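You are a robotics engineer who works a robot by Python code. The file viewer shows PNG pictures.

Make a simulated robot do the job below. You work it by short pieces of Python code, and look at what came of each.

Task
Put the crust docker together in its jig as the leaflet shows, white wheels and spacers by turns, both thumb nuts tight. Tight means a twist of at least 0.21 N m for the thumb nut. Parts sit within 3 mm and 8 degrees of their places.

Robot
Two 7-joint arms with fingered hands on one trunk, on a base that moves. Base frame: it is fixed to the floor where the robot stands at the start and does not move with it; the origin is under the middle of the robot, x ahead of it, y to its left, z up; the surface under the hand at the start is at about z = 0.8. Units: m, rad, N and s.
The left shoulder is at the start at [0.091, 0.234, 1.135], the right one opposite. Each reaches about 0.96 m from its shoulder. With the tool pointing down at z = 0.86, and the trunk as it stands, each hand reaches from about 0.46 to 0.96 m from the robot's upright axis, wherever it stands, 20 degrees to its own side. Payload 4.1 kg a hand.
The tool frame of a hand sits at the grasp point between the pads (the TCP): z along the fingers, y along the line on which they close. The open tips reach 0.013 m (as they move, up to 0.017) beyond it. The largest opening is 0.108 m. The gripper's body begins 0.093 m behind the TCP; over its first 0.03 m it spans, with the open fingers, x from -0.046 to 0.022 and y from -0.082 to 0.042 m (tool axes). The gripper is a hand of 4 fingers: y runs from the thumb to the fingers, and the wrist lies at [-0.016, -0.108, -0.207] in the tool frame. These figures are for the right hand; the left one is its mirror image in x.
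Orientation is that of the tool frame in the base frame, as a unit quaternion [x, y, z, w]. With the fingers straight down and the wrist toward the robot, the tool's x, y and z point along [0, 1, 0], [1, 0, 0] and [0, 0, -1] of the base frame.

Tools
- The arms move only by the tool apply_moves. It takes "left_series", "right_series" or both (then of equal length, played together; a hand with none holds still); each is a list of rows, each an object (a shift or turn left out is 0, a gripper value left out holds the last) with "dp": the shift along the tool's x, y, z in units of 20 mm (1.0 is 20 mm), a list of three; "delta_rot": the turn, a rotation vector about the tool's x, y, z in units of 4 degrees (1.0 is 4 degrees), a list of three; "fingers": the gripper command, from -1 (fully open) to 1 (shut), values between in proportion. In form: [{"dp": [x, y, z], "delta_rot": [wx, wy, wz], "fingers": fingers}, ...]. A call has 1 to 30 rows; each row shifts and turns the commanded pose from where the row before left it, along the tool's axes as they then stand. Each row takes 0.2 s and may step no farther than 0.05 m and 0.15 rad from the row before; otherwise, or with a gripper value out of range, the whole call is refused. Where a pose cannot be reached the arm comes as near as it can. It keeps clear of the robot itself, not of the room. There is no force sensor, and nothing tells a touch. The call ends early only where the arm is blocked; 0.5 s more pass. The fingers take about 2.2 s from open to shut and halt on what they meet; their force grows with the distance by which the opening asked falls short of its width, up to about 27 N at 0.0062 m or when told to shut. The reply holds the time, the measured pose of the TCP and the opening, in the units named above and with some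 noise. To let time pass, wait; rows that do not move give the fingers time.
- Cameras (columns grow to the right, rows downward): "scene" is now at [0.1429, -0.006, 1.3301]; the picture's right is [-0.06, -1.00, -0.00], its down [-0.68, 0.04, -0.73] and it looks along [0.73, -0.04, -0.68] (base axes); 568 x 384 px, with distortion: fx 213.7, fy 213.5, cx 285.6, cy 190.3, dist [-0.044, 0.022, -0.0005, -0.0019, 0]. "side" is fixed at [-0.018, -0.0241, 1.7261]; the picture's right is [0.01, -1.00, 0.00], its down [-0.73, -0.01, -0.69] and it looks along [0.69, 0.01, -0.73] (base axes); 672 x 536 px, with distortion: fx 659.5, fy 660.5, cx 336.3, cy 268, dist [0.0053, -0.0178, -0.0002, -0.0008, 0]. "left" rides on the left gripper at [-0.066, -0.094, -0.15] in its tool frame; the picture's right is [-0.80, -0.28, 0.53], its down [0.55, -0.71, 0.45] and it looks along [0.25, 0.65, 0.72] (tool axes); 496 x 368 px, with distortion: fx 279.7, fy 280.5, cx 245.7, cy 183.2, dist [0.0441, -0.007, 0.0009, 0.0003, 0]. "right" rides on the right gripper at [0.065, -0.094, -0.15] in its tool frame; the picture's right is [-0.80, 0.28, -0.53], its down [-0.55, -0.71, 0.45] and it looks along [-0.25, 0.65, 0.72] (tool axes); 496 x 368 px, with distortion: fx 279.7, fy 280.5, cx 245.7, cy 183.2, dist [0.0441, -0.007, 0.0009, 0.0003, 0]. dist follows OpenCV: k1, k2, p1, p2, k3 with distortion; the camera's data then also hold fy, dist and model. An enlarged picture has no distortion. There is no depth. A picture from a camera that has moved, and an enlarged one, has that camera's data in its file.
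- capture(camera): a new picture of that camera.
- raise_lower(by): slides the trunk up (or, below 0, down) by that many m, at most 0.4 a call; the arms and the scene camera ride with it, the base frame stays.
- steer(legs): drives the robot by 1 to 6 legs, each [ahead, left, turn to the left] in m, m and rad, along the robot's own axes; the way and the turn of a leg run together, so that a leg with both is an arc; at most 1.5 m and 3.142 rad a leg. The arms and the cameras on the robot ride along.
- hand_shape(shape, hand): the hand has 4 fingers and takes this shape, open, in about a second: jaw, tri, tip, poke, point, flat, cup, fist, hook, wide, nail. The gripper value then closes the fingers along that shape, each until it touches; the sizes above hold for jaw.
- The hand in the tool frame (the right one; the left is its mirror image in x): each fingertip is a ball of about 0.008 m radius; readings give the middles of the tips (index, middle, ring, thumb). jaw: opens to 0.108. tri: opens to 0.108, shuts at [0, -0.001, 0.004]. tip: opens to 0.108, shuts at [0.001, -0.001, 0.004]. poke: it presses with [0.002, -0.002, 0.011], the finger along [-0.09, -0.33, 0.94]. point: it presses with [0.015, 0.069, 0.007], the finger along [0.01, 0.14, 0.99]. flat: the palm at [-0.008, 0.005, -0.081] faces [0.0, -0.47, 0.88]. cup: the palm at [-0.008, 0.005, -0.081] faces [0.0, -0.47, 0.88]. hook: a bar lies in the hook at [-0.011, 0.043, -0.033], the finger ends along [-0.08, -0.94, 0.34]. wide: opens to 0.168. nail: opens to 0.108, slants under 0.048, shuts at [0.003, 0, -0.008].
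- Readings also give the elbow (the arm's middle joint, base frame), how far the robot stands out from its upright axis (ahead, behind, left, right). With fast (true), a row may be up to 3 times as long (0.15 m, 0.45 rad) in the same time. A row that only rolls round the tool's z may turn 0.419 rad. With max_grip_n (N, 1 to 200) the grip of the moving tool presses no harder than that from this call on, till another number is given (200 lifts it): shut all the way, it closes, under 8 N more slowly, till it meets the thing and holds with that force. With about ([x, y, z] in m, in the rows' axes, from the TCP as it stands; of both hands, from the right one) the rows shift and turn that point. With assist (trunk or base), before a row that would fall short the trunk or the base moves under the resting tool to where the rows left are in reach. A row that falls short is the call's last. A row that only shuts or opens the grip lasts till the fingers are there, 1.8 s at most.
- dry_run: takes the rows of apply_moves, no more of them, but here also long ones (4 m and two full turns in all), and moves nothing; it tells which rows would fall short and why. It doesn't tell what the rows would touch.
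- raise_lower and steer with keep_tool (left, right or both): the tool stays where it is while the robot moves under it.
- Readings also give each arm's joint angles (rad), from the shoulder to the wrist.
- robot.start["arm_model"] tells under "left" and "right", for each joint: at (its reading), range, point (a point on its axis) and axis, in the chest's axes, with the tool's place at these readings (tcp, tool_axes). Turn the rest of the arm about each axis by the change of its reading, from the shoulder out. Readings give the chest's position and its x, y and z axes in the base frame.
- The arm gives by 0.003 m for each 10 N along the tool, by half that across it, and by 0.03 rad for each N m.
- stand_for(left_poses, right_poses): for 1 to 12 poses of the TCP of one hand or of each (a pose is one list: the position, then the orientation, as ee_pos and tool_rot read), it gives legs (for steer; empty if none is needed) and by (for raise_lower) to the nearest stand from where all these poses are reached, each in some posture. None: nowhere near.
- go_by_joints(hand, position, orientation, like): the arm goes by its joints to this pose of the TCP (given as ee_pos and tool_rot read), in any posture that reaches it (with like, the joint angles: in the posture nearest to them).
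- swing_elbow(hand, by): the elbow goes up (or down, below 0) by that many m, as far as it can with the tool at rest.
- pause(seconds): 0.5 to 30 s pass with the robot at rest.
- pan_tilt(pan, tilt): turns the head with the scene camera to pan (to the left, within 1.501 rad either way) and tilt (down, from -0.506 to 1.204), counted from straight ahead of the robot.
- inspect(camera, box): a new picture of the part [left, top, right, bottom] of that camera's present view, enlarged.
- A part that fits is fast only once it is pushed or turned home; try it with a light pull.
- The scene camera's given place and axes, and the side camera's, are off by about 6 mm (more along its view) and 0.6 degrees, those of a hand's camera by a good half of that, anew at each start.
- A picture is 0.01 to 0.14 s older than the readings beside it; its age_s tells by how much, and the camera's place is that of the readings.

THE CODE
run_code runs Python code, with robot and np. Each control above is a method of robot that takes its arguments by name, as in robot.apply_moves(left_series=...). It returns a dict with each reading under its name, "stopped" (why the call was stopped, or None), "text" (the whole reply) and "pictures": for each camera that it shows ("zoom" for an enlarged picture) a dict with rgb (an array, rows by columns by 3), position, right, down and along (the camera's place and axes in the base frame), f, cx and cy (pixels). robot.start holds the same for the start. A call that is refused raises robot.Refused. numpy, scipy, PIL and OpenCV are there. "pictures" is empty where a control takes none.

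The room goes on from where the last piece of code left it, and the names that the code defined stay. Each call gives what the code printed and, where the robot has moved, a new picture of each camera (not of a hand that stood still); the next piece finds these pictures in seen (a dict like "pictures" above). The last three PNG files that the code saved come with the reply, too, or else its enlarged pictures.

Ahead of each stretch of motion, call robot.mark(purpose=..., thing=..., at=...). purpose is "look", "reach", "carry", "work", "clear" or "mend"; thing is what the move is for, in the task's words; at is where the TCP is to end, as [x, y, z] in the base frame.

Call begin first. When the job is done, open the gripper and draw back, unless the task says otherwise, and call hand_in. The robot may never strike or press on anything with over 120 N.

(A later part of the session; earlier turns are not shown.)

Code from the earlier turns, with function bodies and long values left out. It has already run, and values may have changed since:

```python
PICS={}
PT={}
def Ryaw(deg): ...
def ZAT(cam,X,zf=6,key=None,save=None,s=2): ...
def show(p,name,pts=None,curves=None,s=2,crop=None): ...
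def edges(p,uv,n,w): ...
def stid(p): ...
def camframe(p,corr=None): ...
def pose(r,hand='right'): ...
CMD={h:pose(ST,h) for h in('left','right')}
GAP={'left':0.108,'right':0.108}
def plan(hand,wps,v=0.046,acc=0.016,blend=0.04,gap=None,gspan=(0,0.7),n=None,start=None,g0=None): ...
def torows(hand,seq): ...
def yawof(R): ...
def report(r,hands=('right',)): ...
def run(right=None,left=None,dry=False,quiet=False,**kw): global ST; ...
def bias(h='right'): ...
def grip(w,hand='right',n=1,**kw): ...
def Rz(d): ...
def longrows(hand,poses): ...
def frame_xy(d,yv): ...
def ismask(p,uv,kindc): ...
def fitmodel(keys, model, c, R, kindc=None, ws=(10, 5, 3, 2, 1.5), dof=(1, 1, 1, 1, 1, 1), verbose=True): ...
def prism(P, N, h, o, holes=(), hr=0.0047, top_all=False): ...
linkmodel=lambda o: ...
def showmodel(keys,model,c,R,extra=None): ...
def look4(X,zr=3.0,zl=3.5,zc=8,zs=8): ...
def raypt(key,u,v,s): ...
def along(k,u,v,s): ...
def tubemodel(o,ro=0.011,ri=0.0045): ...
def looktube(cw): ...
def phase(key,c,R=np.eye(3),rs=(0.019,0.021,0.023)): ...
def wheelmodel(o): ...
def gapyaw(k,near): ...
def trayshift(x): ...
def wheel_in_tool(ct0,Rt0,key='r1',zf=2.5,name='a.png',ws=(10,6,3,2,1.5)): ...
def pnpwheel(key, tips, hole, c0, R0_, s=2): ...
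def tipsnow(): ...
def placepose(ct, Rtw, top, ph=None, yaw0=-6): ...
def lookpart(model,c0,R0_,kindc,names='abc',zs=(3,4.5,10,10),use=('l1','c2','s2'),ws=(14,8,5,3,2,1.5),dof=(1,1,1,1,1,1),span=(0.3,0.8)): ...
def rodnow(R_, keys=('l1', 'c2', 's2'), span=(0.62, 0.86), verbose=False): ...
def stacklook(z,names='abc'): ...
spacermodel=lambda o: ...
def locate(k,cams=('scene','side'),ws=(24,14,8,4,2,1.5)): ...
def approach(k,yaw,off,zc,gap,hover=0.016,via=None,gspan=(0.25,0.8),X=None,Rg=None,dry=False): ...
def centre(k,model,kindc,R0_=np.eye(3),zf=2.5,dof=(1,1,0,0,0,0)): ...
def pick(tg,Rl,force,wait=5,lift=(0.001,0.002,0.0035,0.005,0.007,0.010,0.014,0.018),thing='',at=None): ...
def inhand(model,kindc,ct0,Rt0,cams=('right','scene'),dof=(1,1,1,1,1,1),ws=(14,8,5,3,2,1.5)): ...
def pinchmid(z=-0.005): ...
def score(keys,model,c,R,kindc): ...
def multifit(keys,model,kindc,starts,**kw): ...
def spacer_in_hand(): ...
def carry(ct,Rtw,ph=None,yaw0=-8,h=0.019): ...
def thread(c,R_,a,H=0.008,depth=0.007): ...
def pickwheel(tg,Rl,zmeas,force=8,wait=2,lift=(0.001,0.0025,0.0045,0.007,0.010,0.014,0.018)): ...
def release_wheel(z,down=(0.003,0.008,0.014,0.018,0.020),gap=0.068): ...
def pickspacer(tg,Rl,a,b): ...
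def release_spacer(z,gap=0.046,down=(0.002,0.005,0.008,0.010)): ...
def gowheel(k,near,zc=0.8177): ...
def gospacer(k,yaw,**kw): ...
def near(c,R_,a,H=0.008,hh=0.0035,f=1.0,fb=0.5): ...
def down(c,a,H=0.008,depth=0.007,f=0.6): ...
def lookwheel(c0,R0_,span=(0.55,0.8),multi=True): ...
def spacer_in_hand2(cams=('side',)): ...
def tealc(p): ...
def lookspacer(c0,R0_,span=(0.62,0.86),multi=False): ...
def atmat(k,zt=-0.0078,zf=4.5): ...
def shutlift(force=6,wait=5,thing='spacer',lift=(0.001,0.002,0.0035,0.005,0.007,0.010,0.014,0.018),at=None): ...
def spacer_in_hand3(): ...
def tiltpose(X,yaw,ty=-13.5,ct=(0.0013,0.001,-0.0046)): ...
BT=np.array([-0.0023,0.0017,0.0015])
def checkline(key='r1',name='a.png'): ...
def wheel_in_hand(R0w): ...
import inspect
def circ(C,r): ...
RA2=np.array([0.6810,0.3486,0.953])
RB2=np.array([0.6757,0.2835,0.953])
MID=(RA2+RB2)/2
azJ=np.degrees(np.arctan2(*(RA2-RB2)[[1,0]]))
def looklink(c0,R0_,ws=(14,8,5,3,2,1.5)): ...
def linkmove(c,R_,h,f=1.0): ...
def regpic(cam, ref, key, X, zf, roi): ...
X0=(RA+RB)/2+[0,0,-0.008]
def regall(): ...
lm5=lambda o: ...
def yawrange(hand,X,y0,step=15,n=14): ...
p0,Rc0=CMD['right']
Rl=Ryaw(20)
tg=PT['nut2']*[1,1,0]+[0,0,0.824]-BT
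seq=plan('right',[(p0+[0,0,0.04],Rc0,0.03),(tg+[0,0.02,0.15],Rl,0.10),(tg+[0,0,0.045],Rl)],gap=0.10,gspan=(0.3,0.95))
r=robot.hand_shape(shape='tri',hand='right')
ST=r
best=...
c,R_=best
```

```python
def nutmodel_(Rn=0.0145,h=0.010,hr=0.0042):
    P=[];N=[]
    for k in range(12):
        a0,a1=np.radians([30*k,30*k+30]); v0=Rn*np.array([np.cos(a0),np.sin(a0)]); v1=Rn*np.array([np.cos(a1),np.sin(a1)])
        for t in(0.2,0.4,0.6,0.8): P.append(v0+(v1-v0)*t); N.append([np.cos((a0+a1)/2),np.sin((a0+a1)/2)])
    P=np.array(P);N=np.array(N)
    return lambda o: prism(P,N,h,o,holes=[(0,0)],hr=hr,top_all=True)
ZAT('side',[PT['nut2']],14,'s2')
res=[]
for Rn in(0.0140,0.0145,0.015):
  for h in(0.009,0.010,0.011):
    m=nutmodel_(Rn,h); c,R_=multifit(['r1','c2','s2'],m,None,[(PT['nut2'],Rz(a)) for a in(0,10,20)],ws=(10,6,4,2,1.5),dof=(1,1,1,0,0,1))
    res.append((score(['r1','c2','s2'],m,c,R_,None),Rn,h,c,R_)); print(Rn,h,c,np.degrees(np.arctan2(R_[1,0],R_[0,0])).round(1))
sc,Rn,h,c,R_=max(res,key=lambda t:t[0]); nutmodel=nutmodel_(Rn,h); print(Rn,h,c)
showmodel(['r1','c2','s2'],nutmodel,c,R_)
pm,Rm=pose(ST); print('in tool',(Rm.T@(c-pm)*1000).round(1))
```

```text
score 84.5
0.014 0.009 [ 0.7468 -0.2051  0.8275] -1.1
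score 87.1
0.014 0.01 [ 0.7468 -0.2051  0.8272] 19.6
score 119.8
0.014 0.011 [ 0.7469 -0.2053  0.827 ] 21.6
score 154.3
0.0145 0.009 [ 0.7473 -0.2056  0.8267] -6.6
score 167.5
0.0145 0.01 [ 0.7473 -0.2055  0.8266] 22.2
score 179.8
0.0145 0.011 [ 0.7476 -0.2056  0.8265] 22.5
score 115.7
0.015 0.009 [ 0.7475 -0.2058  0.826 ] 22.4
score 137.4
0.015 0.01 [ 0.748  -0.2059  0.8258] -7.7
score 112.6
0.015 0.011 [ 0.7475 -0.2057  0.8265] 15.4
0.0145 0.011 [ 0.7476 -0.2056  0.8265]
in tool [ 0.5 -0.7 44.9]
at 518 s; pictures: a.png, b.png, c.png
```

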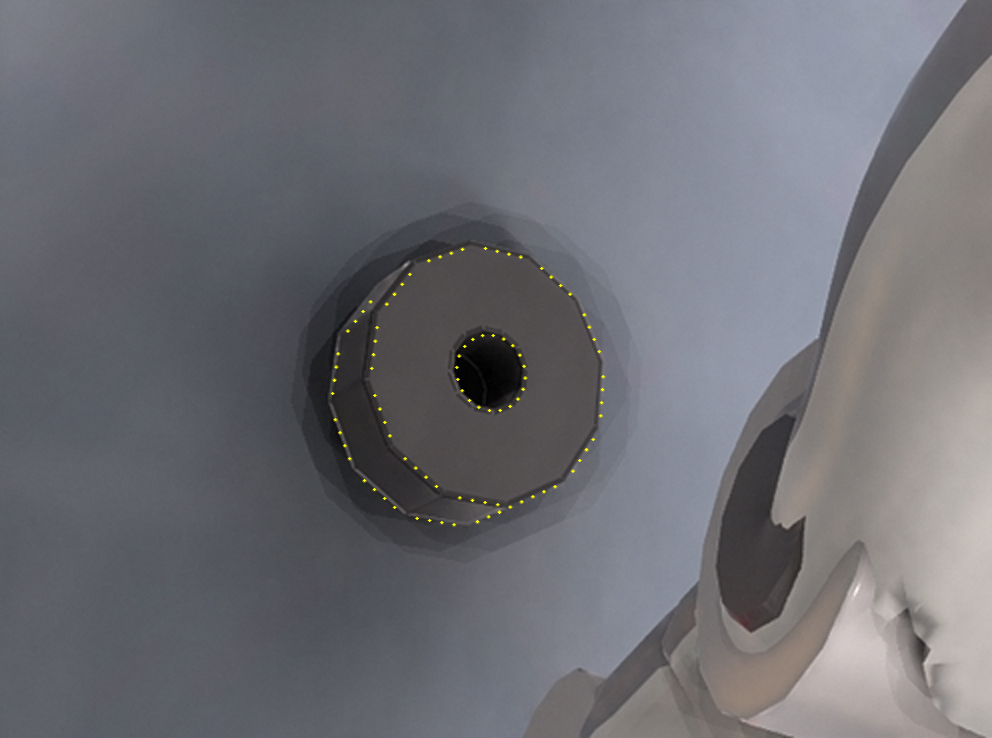

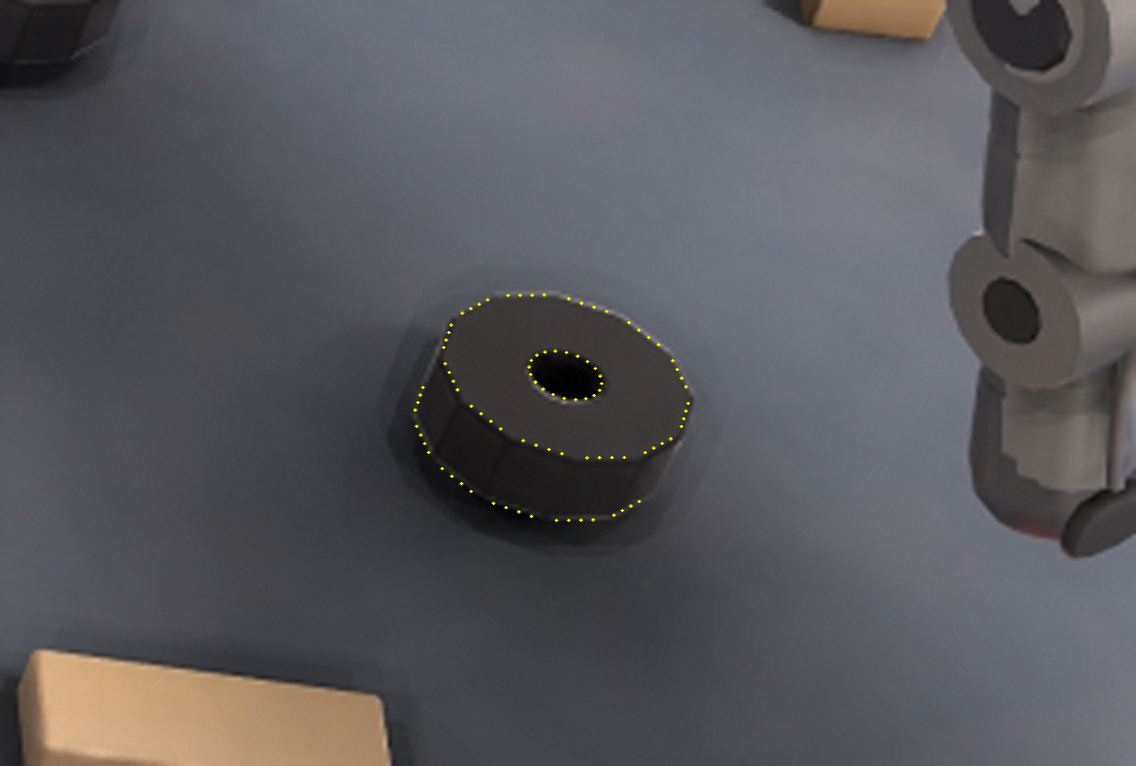

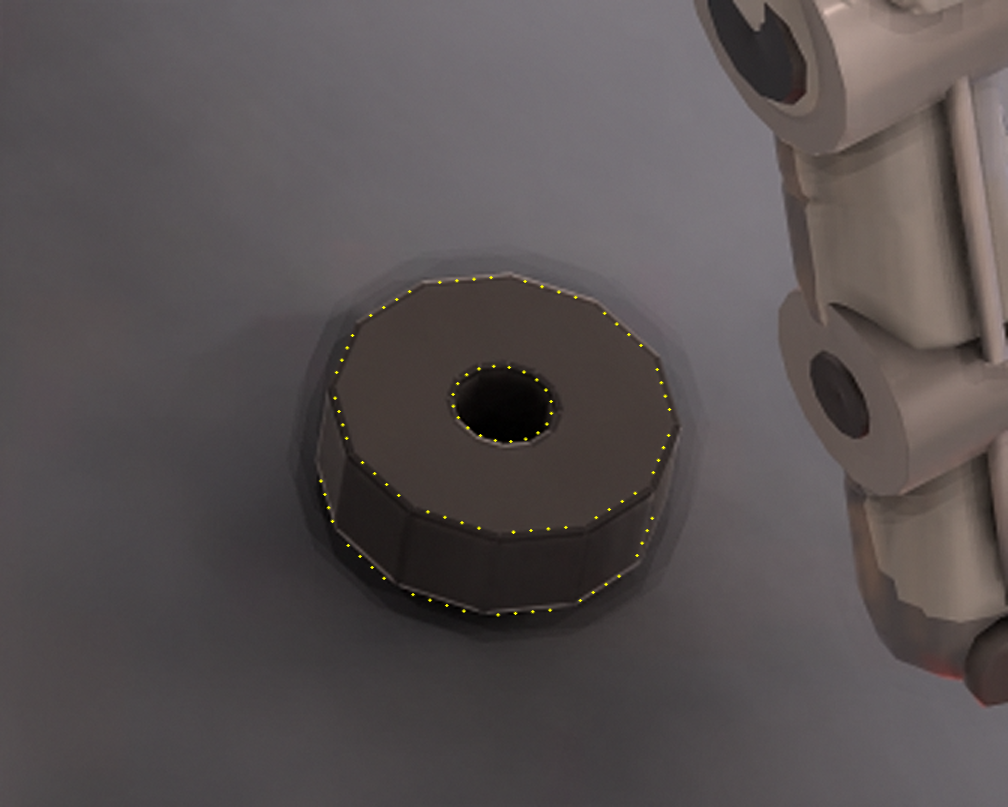

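```python
nutmodel=nutmodel_(0.0147,0.010,0.0044)
cN=c.copy(); Rl=Ryaw(7.5); b=bias()
tg=cN-Rl@np.array([-0.0005,0.0003,-0.0005])-np.array([b[0],b[1],0.003]); print(tg,b)
seq=plan('right',[(tg+[0,0,0.015],Rl,0.01),(tg,Rl)],v=0.008,acc=0.004,gap=0.042,gspan=(0,0.85)); print(len(seq))
r=run(right=seq); print(r['right_fingertips'])
pm,Rm=pose(ST); ZAT('right',[cN],3,'r1'); ZAT('scene',[cN],10,'c2'); ZAT('side',[cN],10,'s2')
c,R_=fitmodel(['r1','c2','s2'],nutmodel,cN,Rz(22.5),None,ws=(8,5,3,2,1.5),dof=(1,1,1,0,0,0)); showmodel(['r1','c2','s2'],nutmodel,c,R_); print('in tool',(Rm.T@(c-pm)*1000).round(1))
```

```text
[ 0.7497 -0.2074  0.823 ] [-0.0025  0.0023  0.0039]
14
right t 521.5 pos [ 0.7485 -0.2055  0.8249] err mm [-1.2  1.9  1.9] rot err [-0.02  0.32  0.12] yaw 7.6 gap 0.0535 q [1.175, 1.36, -1.351, 1.759, -2.053, 0.815, -2.251] 
[[0.0094, 0.0449, 0.0044], [-0.0096, 0.03, 0.0036], [-0.027, -0.0083, -0.0605], [-0.0017, -0.0292, 0.0028]]
c [ 0.7486 -0.2064  0.8253] n [('right', 76), ('scene', 85), ('side', 81)] med res 0.42
in tool [-0.9 -0.  -0.4]
at 522 s; pictures: scene, right, side, a.png, b.png, c.png
```

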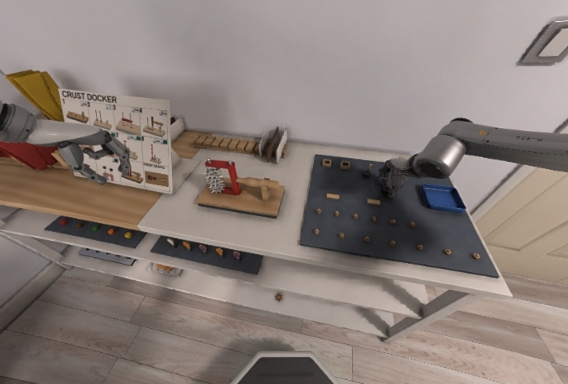

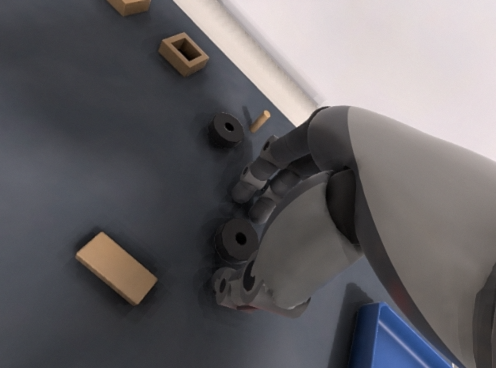

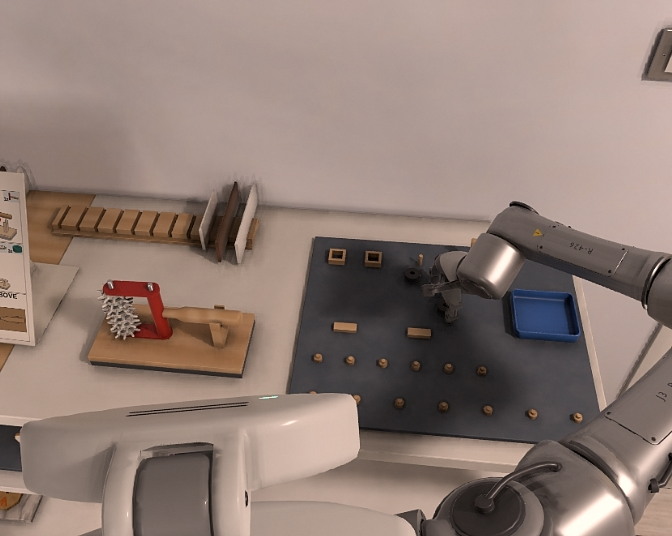

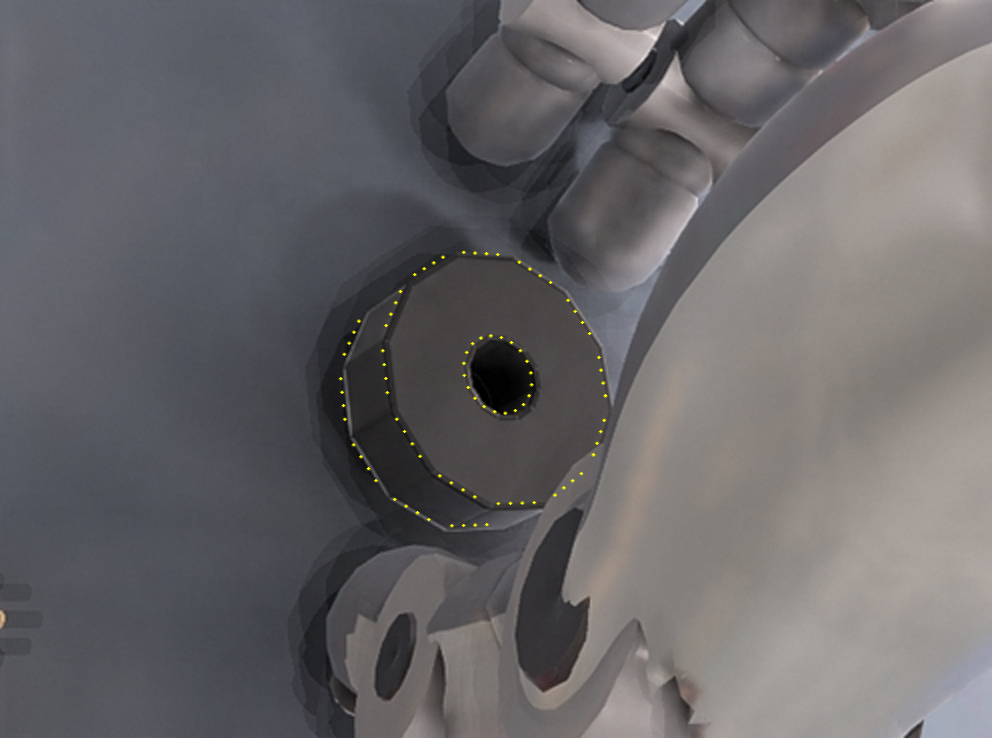

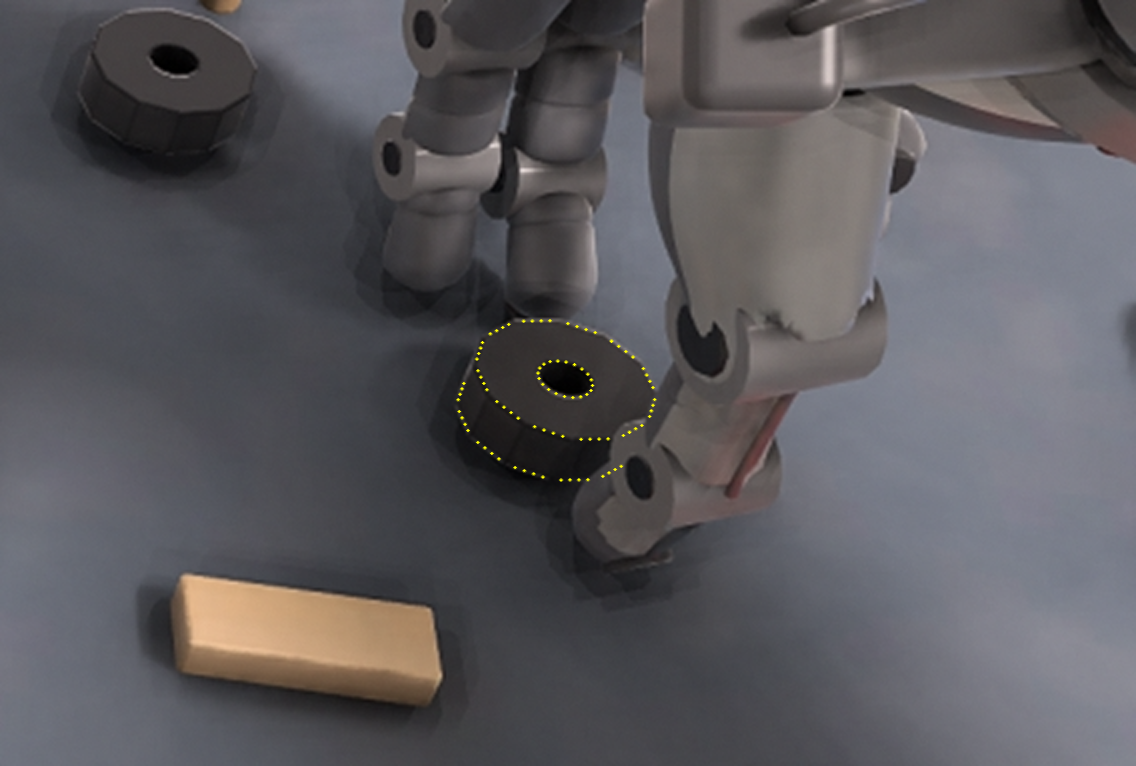

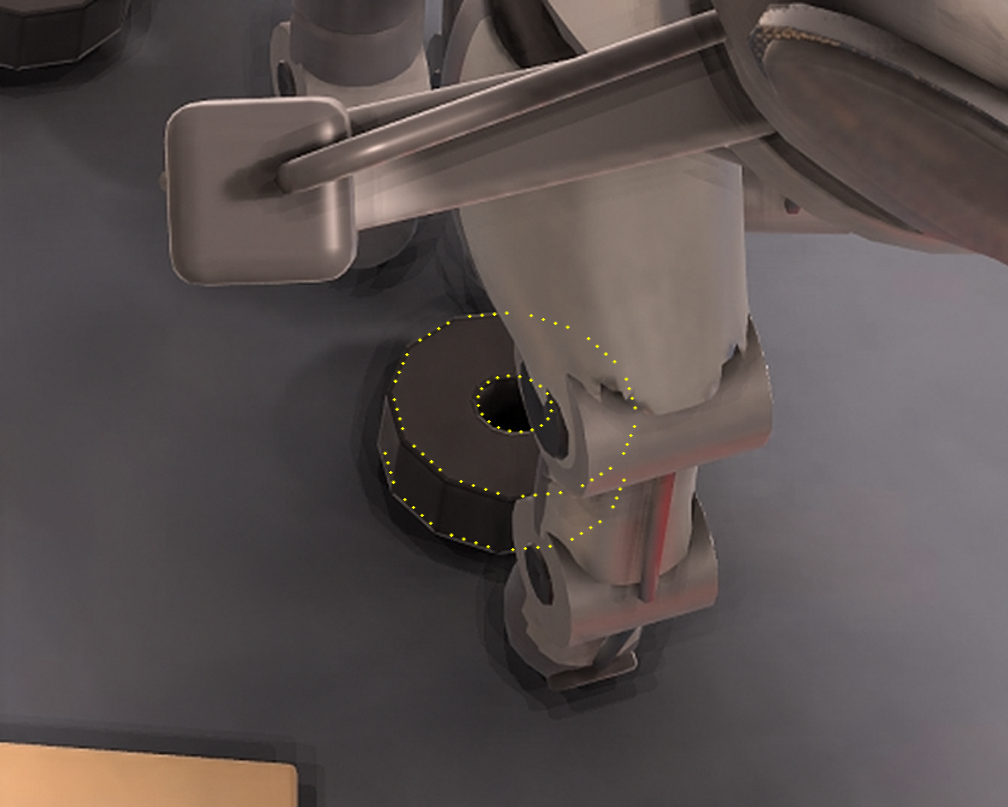

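```python
r=grip(0.036,n=2,max_grip_n=12)
ZAT('right',[cN+[0.02,0,0]],2.2,'r1','a.png'); ZAT('scene',[cN+[0.02,0,0.01]],8,'c2','b.png')
print(r['text'][:900])
```

```text
right t 523.1 pos [ 0.7485 -0.2055  0.8249] err mm [-1.2  1.9  1.9] rot err [-0.02  0.32  0.12] yaw 7.6 gap 0.0364 q [1.175, 1.36, -1.351, 1.759, -2.053, 0.815, -2.25] 
[[0.009, 0.0265, 0.0042], [-0.0093, 0.0244, 0.0044], [-0.027, -0.0083, -0.0605], [-0.0018, -0.0254, 0.0031]]
clock: 523.1
left_ee_pos: [0.5395, 0.519, 1.0014]
left_tool_rot: [0.873, 0.487, -0.001, 0.001]
left_finger_gap: 0.0266
left_shape: tri
left_fingertips: [[-0.009, 0.0226, 0.0059], [0.0103, 0.0223, 0.0041], [0.027, -0.0071, -0.0602], [0.0014, -0.0233, 0.0043]]
left_joint angles: [2.037, 1.866, -2.204, 1.874, -0.955, 0.754, 2.522]
left_elbow: [0.1305, 0.6642, 1.2593]
right_ee_pos: [0.7485, -0.2055, 0.8249]
right_tool_rot: [0.659, 0.753, -0.002, -0.002]
right_finger_gap: 0.0364
right_shape: tri
right_fingertips: [[0.009, 0.0265, 0.0042], [-0.0093, 0.0244, 0.0044], [-0.027, -0.0083, -0.0605], [-0.0018, -0.0254, 0.0031]]
right_joint angles: [1.175, 1.36, -1.351, 1.759, -2.053, 0.815, -2.25]
right_elbow: [0.4348, -0.4672, 1.1527]
right joints allow a turn about the tool's z of: [5.76, -0.349]
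trunk travel left (down, up): [-0.625, 0.315]
robot x, y, heading: [0.0809, 0.0559, 0.115]
stands out:
at 523 s; pictures: scene, right, side, a.png, b.png
```

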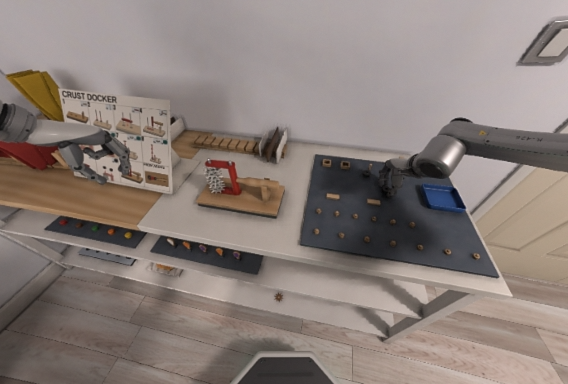

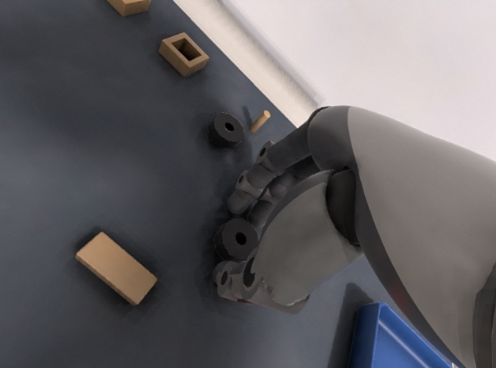

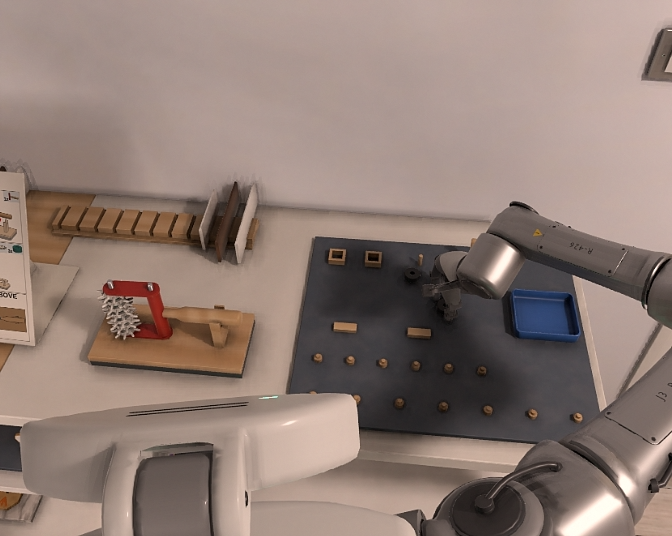

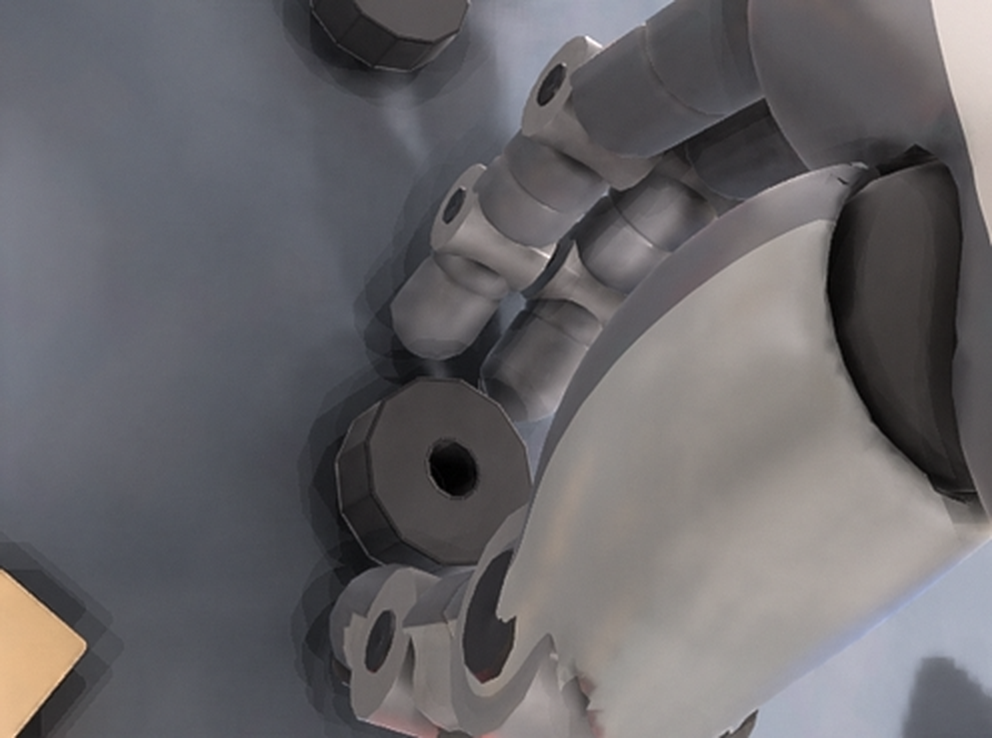

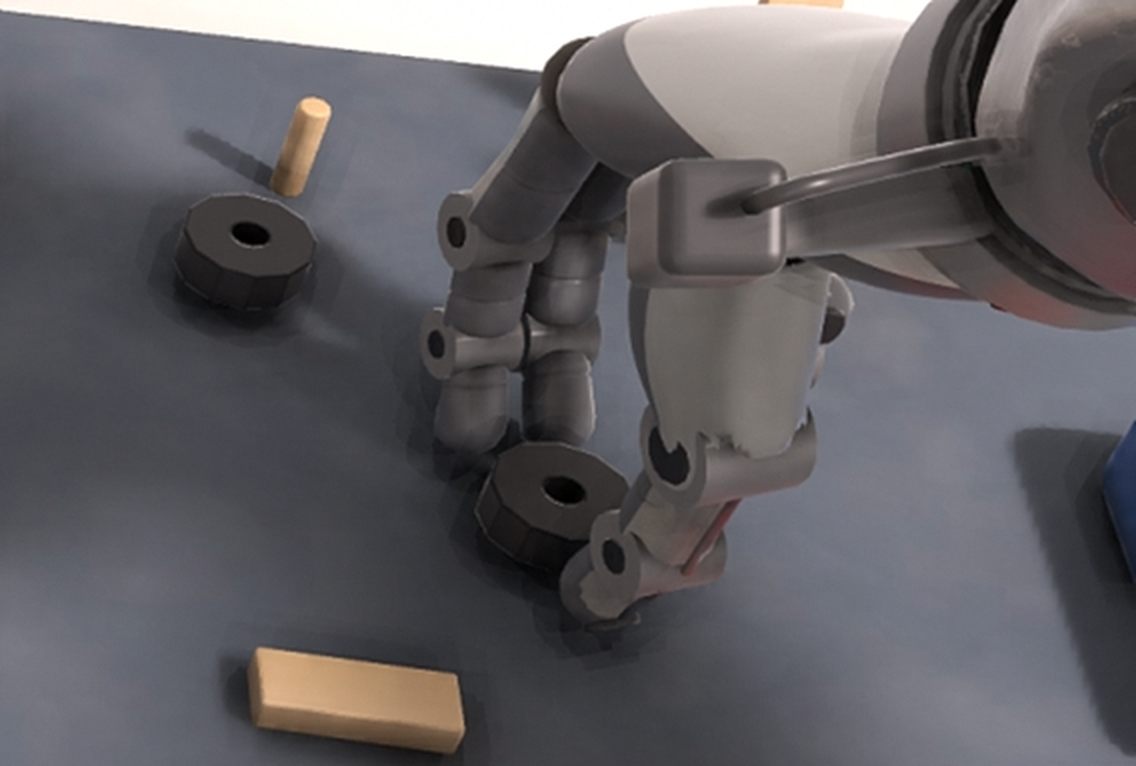

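```python
r=grip(0.0,n=2,max_grip_n=12)
robot.mark(purpose='carry',thing='thumb nut',at=[float(RB2[0]),float(RB2[1]),0.968])
p0,Rc0=CMD['right']
r=run(right=[(p0+[0,0,d],Rc0,0.0) for d in(0.002,0.006,0.012,0.02)]); print(r['right_fingertips'])
pm,Rm=pose(ST); c0=pm+Rm@np.array([-0.0005,0,-0.0005])
ZAT('right',[c0],3,'r1'); ZAT('scene',[c0],10,'c2'); ZAT('side',[c0],10,'s2')
c,R_=multifit(['r1','c2','s2'],nutmodel,None,[(c0,Rz(a)) for a in(15,22.5,30)],ws=(10,6,4,2,1.5)); showmodel(['r1','c2','s2'],nutmodel,c,R_)
ctN=Rm.T@(c-pm); RtwN=Rm.T@R_; print('in tool',(ctN*1000).round(1),'normal',RtwN[:,2].round(3))
```

```text
right t 524.4 pos [ 0.7485 -0.2055  0.8251] err mm [-1.2  1.9  2.1] rot err [-0.02  0.32  0.12] yaw 7.6 gap 0.0225 q [1.175, 1.36, -1.351, 1.759, -2.053, 0.815, -2.251] 
[[0.0089, 0.0193, 0.0039], [-0.0093, 0.0196, 0.0043], [-0.027, -0.0087, -0.062], [-0.0007, -0.019, 0.0025]]
right t 525.9 pos [ 0.749  -0.2065  0.8454] err mm [-0.7  0.9  2.4] rot err [-0.1   0.24  0.12] yaw 7.6 gap 0.0225 q [1.199, 1.379, -1.339, 1.768, -2.012, 0.84, -2.276] 
[[0.0095, 0.0176, 0.0045], [-0.0101, 0.0187, 0.0057], [-0.0265, -0.0039, -0.0705], [-0.0011, -0.0202, 0.0032]]
score 141.7
in tool [ 0.5 -0.2 -0.7] normal [-0.055  0.001 -0.998]
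at 526 s; pictures: scene, right, side, a.png, b.png, c.png
```

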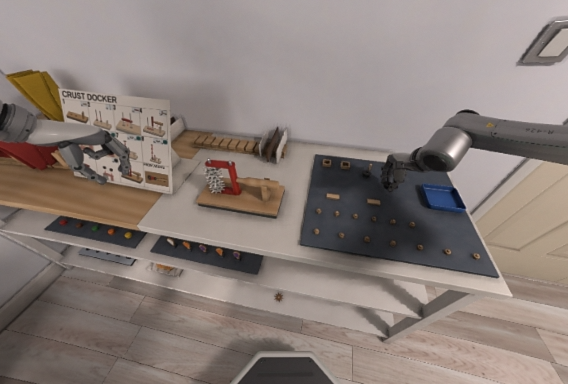

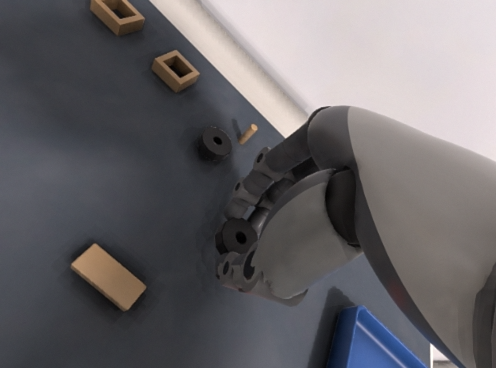

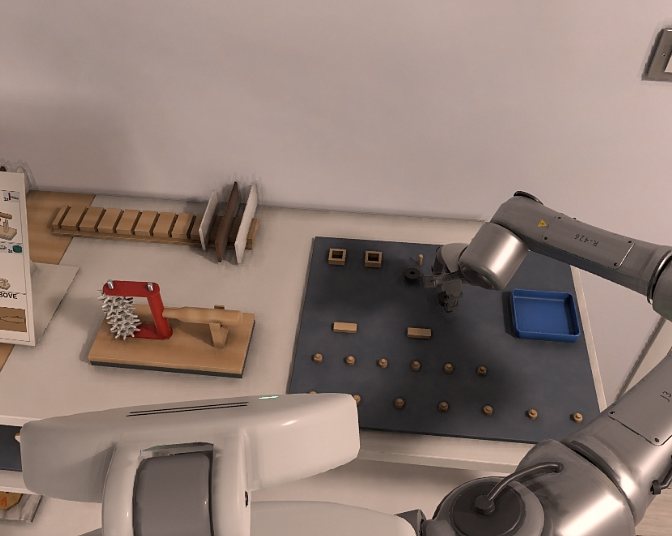

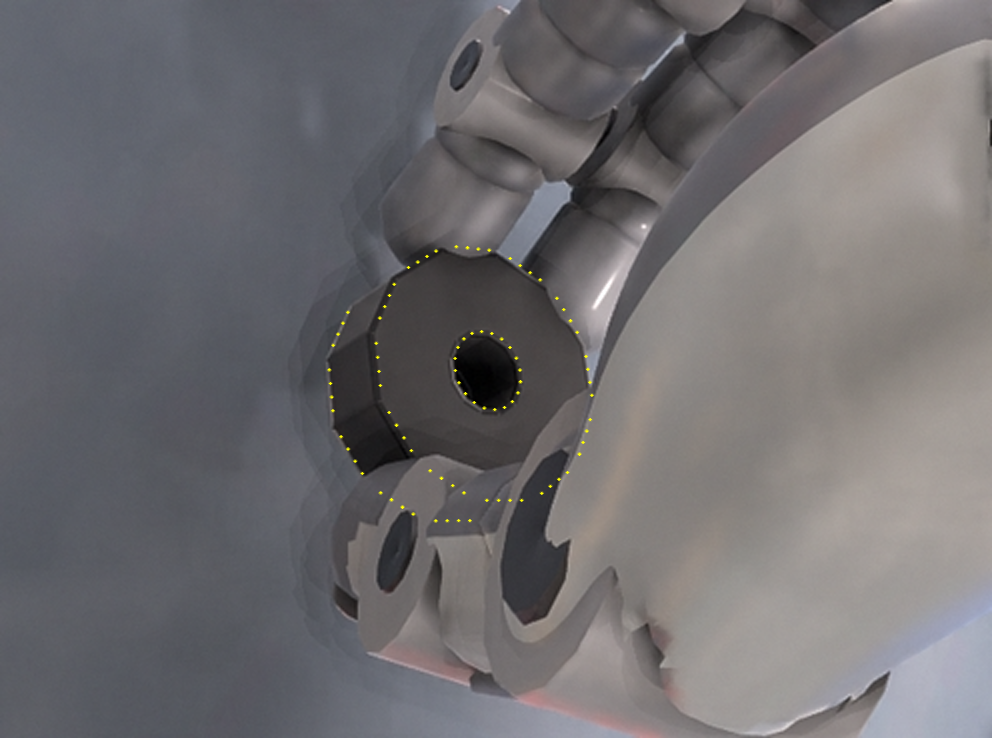

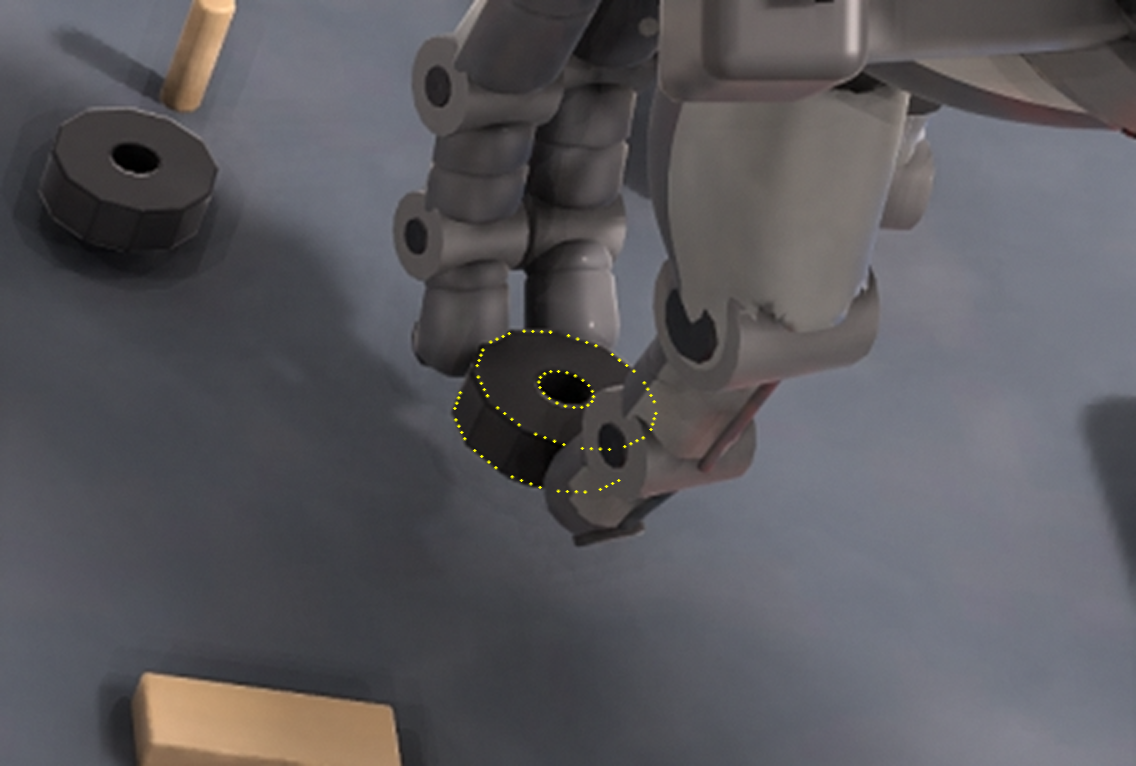

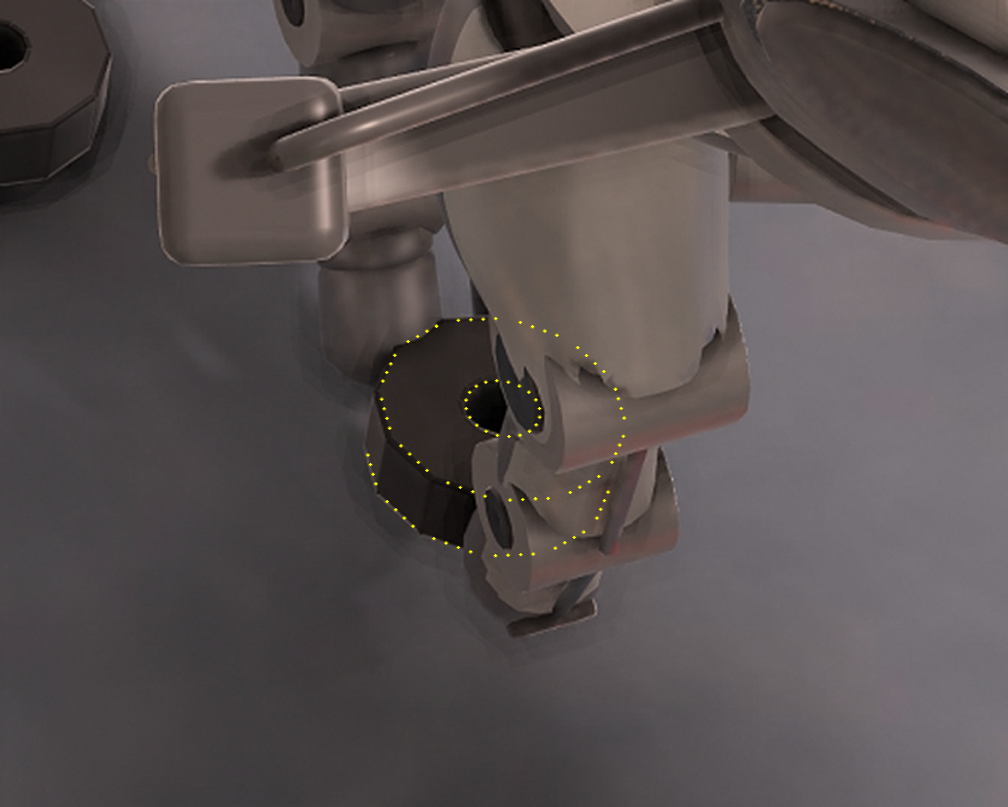

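```python
def yawrange2(hand,X,y0,steps):
    for sg,n in steps:
        poses=[(np.array(X)+[0,0,0.05],y0),(X,y0)]+[(X,y0+sg*k) for k in range(1,n+1)]
        r=robot.dry_run(**{hand+'_series':longrows(hand,poses)}); print(hand,y0,sg,r['text'].split('\n')[0][:260])
for X in(RA2+[0,0,0.005],RB2+[0,0,0.005]):
    yawrange2('left',X,-30,[(15,20),(-15,24)])
print(robot.start['arm_model']['left'])
```

```text
left -30 15 left hand would fall short: row 3, 4, 5, 6, 7, 8, 9, 10, 11, 12, 13, 14, 15 (row 3: joint 3, 7 at its end (1 is at the shoulder); short by 0.001 m and 0.122 rad; another posture of the arm reaches the last pose; with assist the robot looks for a place from whi
left -30 -15 every row is in reach
left -30 15 left hand would fall short: row 3, 4, 5, 6, 7, 8, 9, 10, 11, 12, 13, 14, 15 (row 3: joint 3, 7 at its end (1 is at the shoulder); short by 0.002 m and 0.209 rad; another posture of the arm reaches the last pose; with assist the robot looks for a place from whi
left -30 -15 every row is in reach
{'at': [1.37829, 1.00479, -1.00322, 2.07607, 1.08909, -1.58109, 1.31266], 'range': [[-1.15192, 2.96706], [-0.40143, 2.56563], [-2.56563, 2.56563], [0.03491, 2.51327], [-2.86234, 2.86234], [-2.00713, 2.00713], [-3.00197, 3.00197]], 'point': [[0.0652, 0.1663, 0.0005], [0.0864, 0.2347, 0.0173], [0.1723, 0.3107, 0.0237], [0.3927, 0.4649, 0.0453], [0.4439, 0.3698, 0.0674], [0.538, 0.1694, 0.1425], [0.5715, 0.1694, 0.0988]], 'axis': [[0.0013, -0.9555, -0.295], [0.1873, -0.2895, 0.9387], [-0.7475, -0.662, -0.055], [0.1847, -0.1276, -0.9745], [-0.1965, 0.9667, -0.1638], [-0.7677, -0.2556, -0.5876], [-0.6078, 0.0004, 0.7941]], 'slides': [False, False, False, False, False, False, False], 'tcp': [0.6478, 0.1531, -0.0636], 'tool_axes': [[-0.0001, 1.0, -0.0006], [1.0, 0.0001, 0.0076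], [0.0076, -0.0006, -1.0]]}
at 526 s; pictures: scene, side
```

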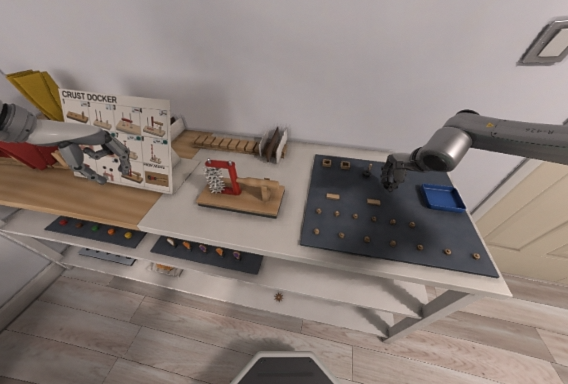

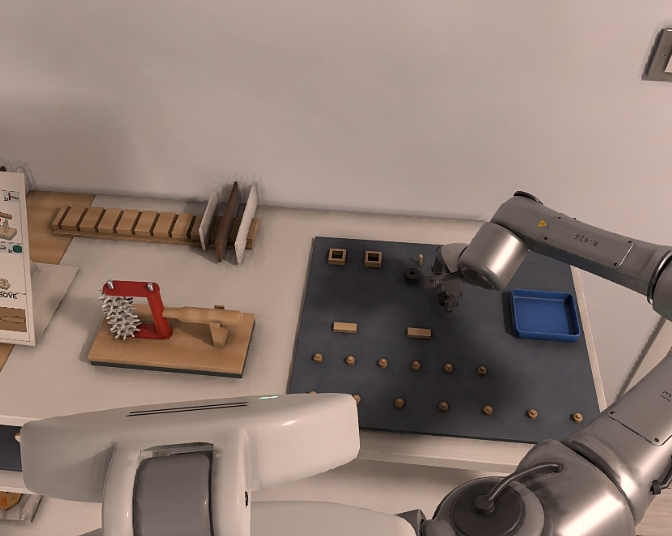

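```python
tg,Rt=placepose(ctN,RtwN,RB2+[0,0,0.022],None,58)
p0,Rc0=CMD['right']; d=(tg-p0)*[1,1,0]; d/=np.linalg.norm(d)
seq=plan('right',[(p0*[1,1,0]+d*0.06+[0,0,0.97],Ryaw(12),0.10),(tg+[0,-0.01,0.028],Rt,0.03),(tg,Rt)],v=0.045,acc=0.013)
run(right=seq,dry=True)
```

```text
17 rows: every row is in reach
right fingertips at the last pose, as now bent (base frame): [[0.679, 0.304, 0.969], [0.696, 0.295, 0.97], [0.694, 0.268, 1.046], [0.667, 0.266, 0.971]]
at 526 s; pictures: scene, side
```

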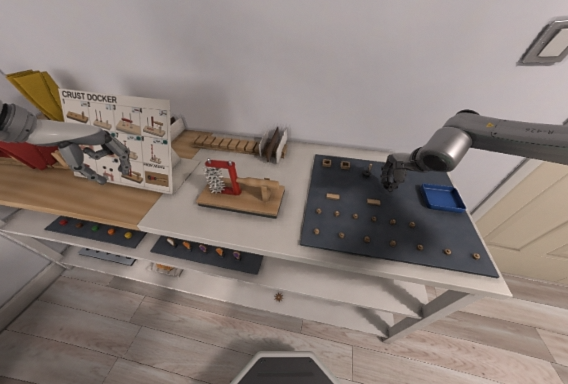

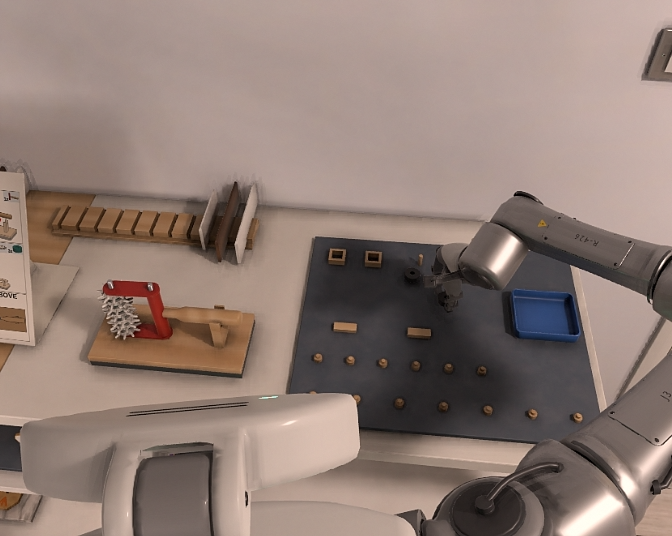

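```python
r=run(right=seq); print(r['right_fingertips'])
pm,Rm=pose(ST); c0=pm+Rm@ctN; R0_=Rm@RtwN
X=c0+[0,0,-0.014]
ZAT('right',[c0],3,'r1'); ZAT('left',[X],5,'l1'); ZAT('scene',[X],12,'c2'); ZAT('side',[X],11,'s2')
for k,nm in zip(['r1','l1','c2'],'abc'):
    p=PICS[k]; P,_,_=nutmodel(R0_.T@(camframe(p)[0]-c0)); show(p,nm+'.png',{'B':RB2},[c0+P@R0_.T])
```

```text
right t 530.5 pos [0.6778 0.2846 0.9747] err mm [0.2 3.2 1.7] rot err [-0.11 -0.35  0.06] yaw 58.1 gap 0.0219 q [1.635, 0.471, -1.258, 1.381, -1.765, 1.03, -2.74] 
[[0.0095, 0.0176, 0.0045], [-0.0097, 0.0195, 0.004], [-0.0265, -0.0039, -0.0705], [-0.0011, -0.0202, 0.0032]]
at 531 s; pictures: scene, right, side, a.png, b.png, c.png
```

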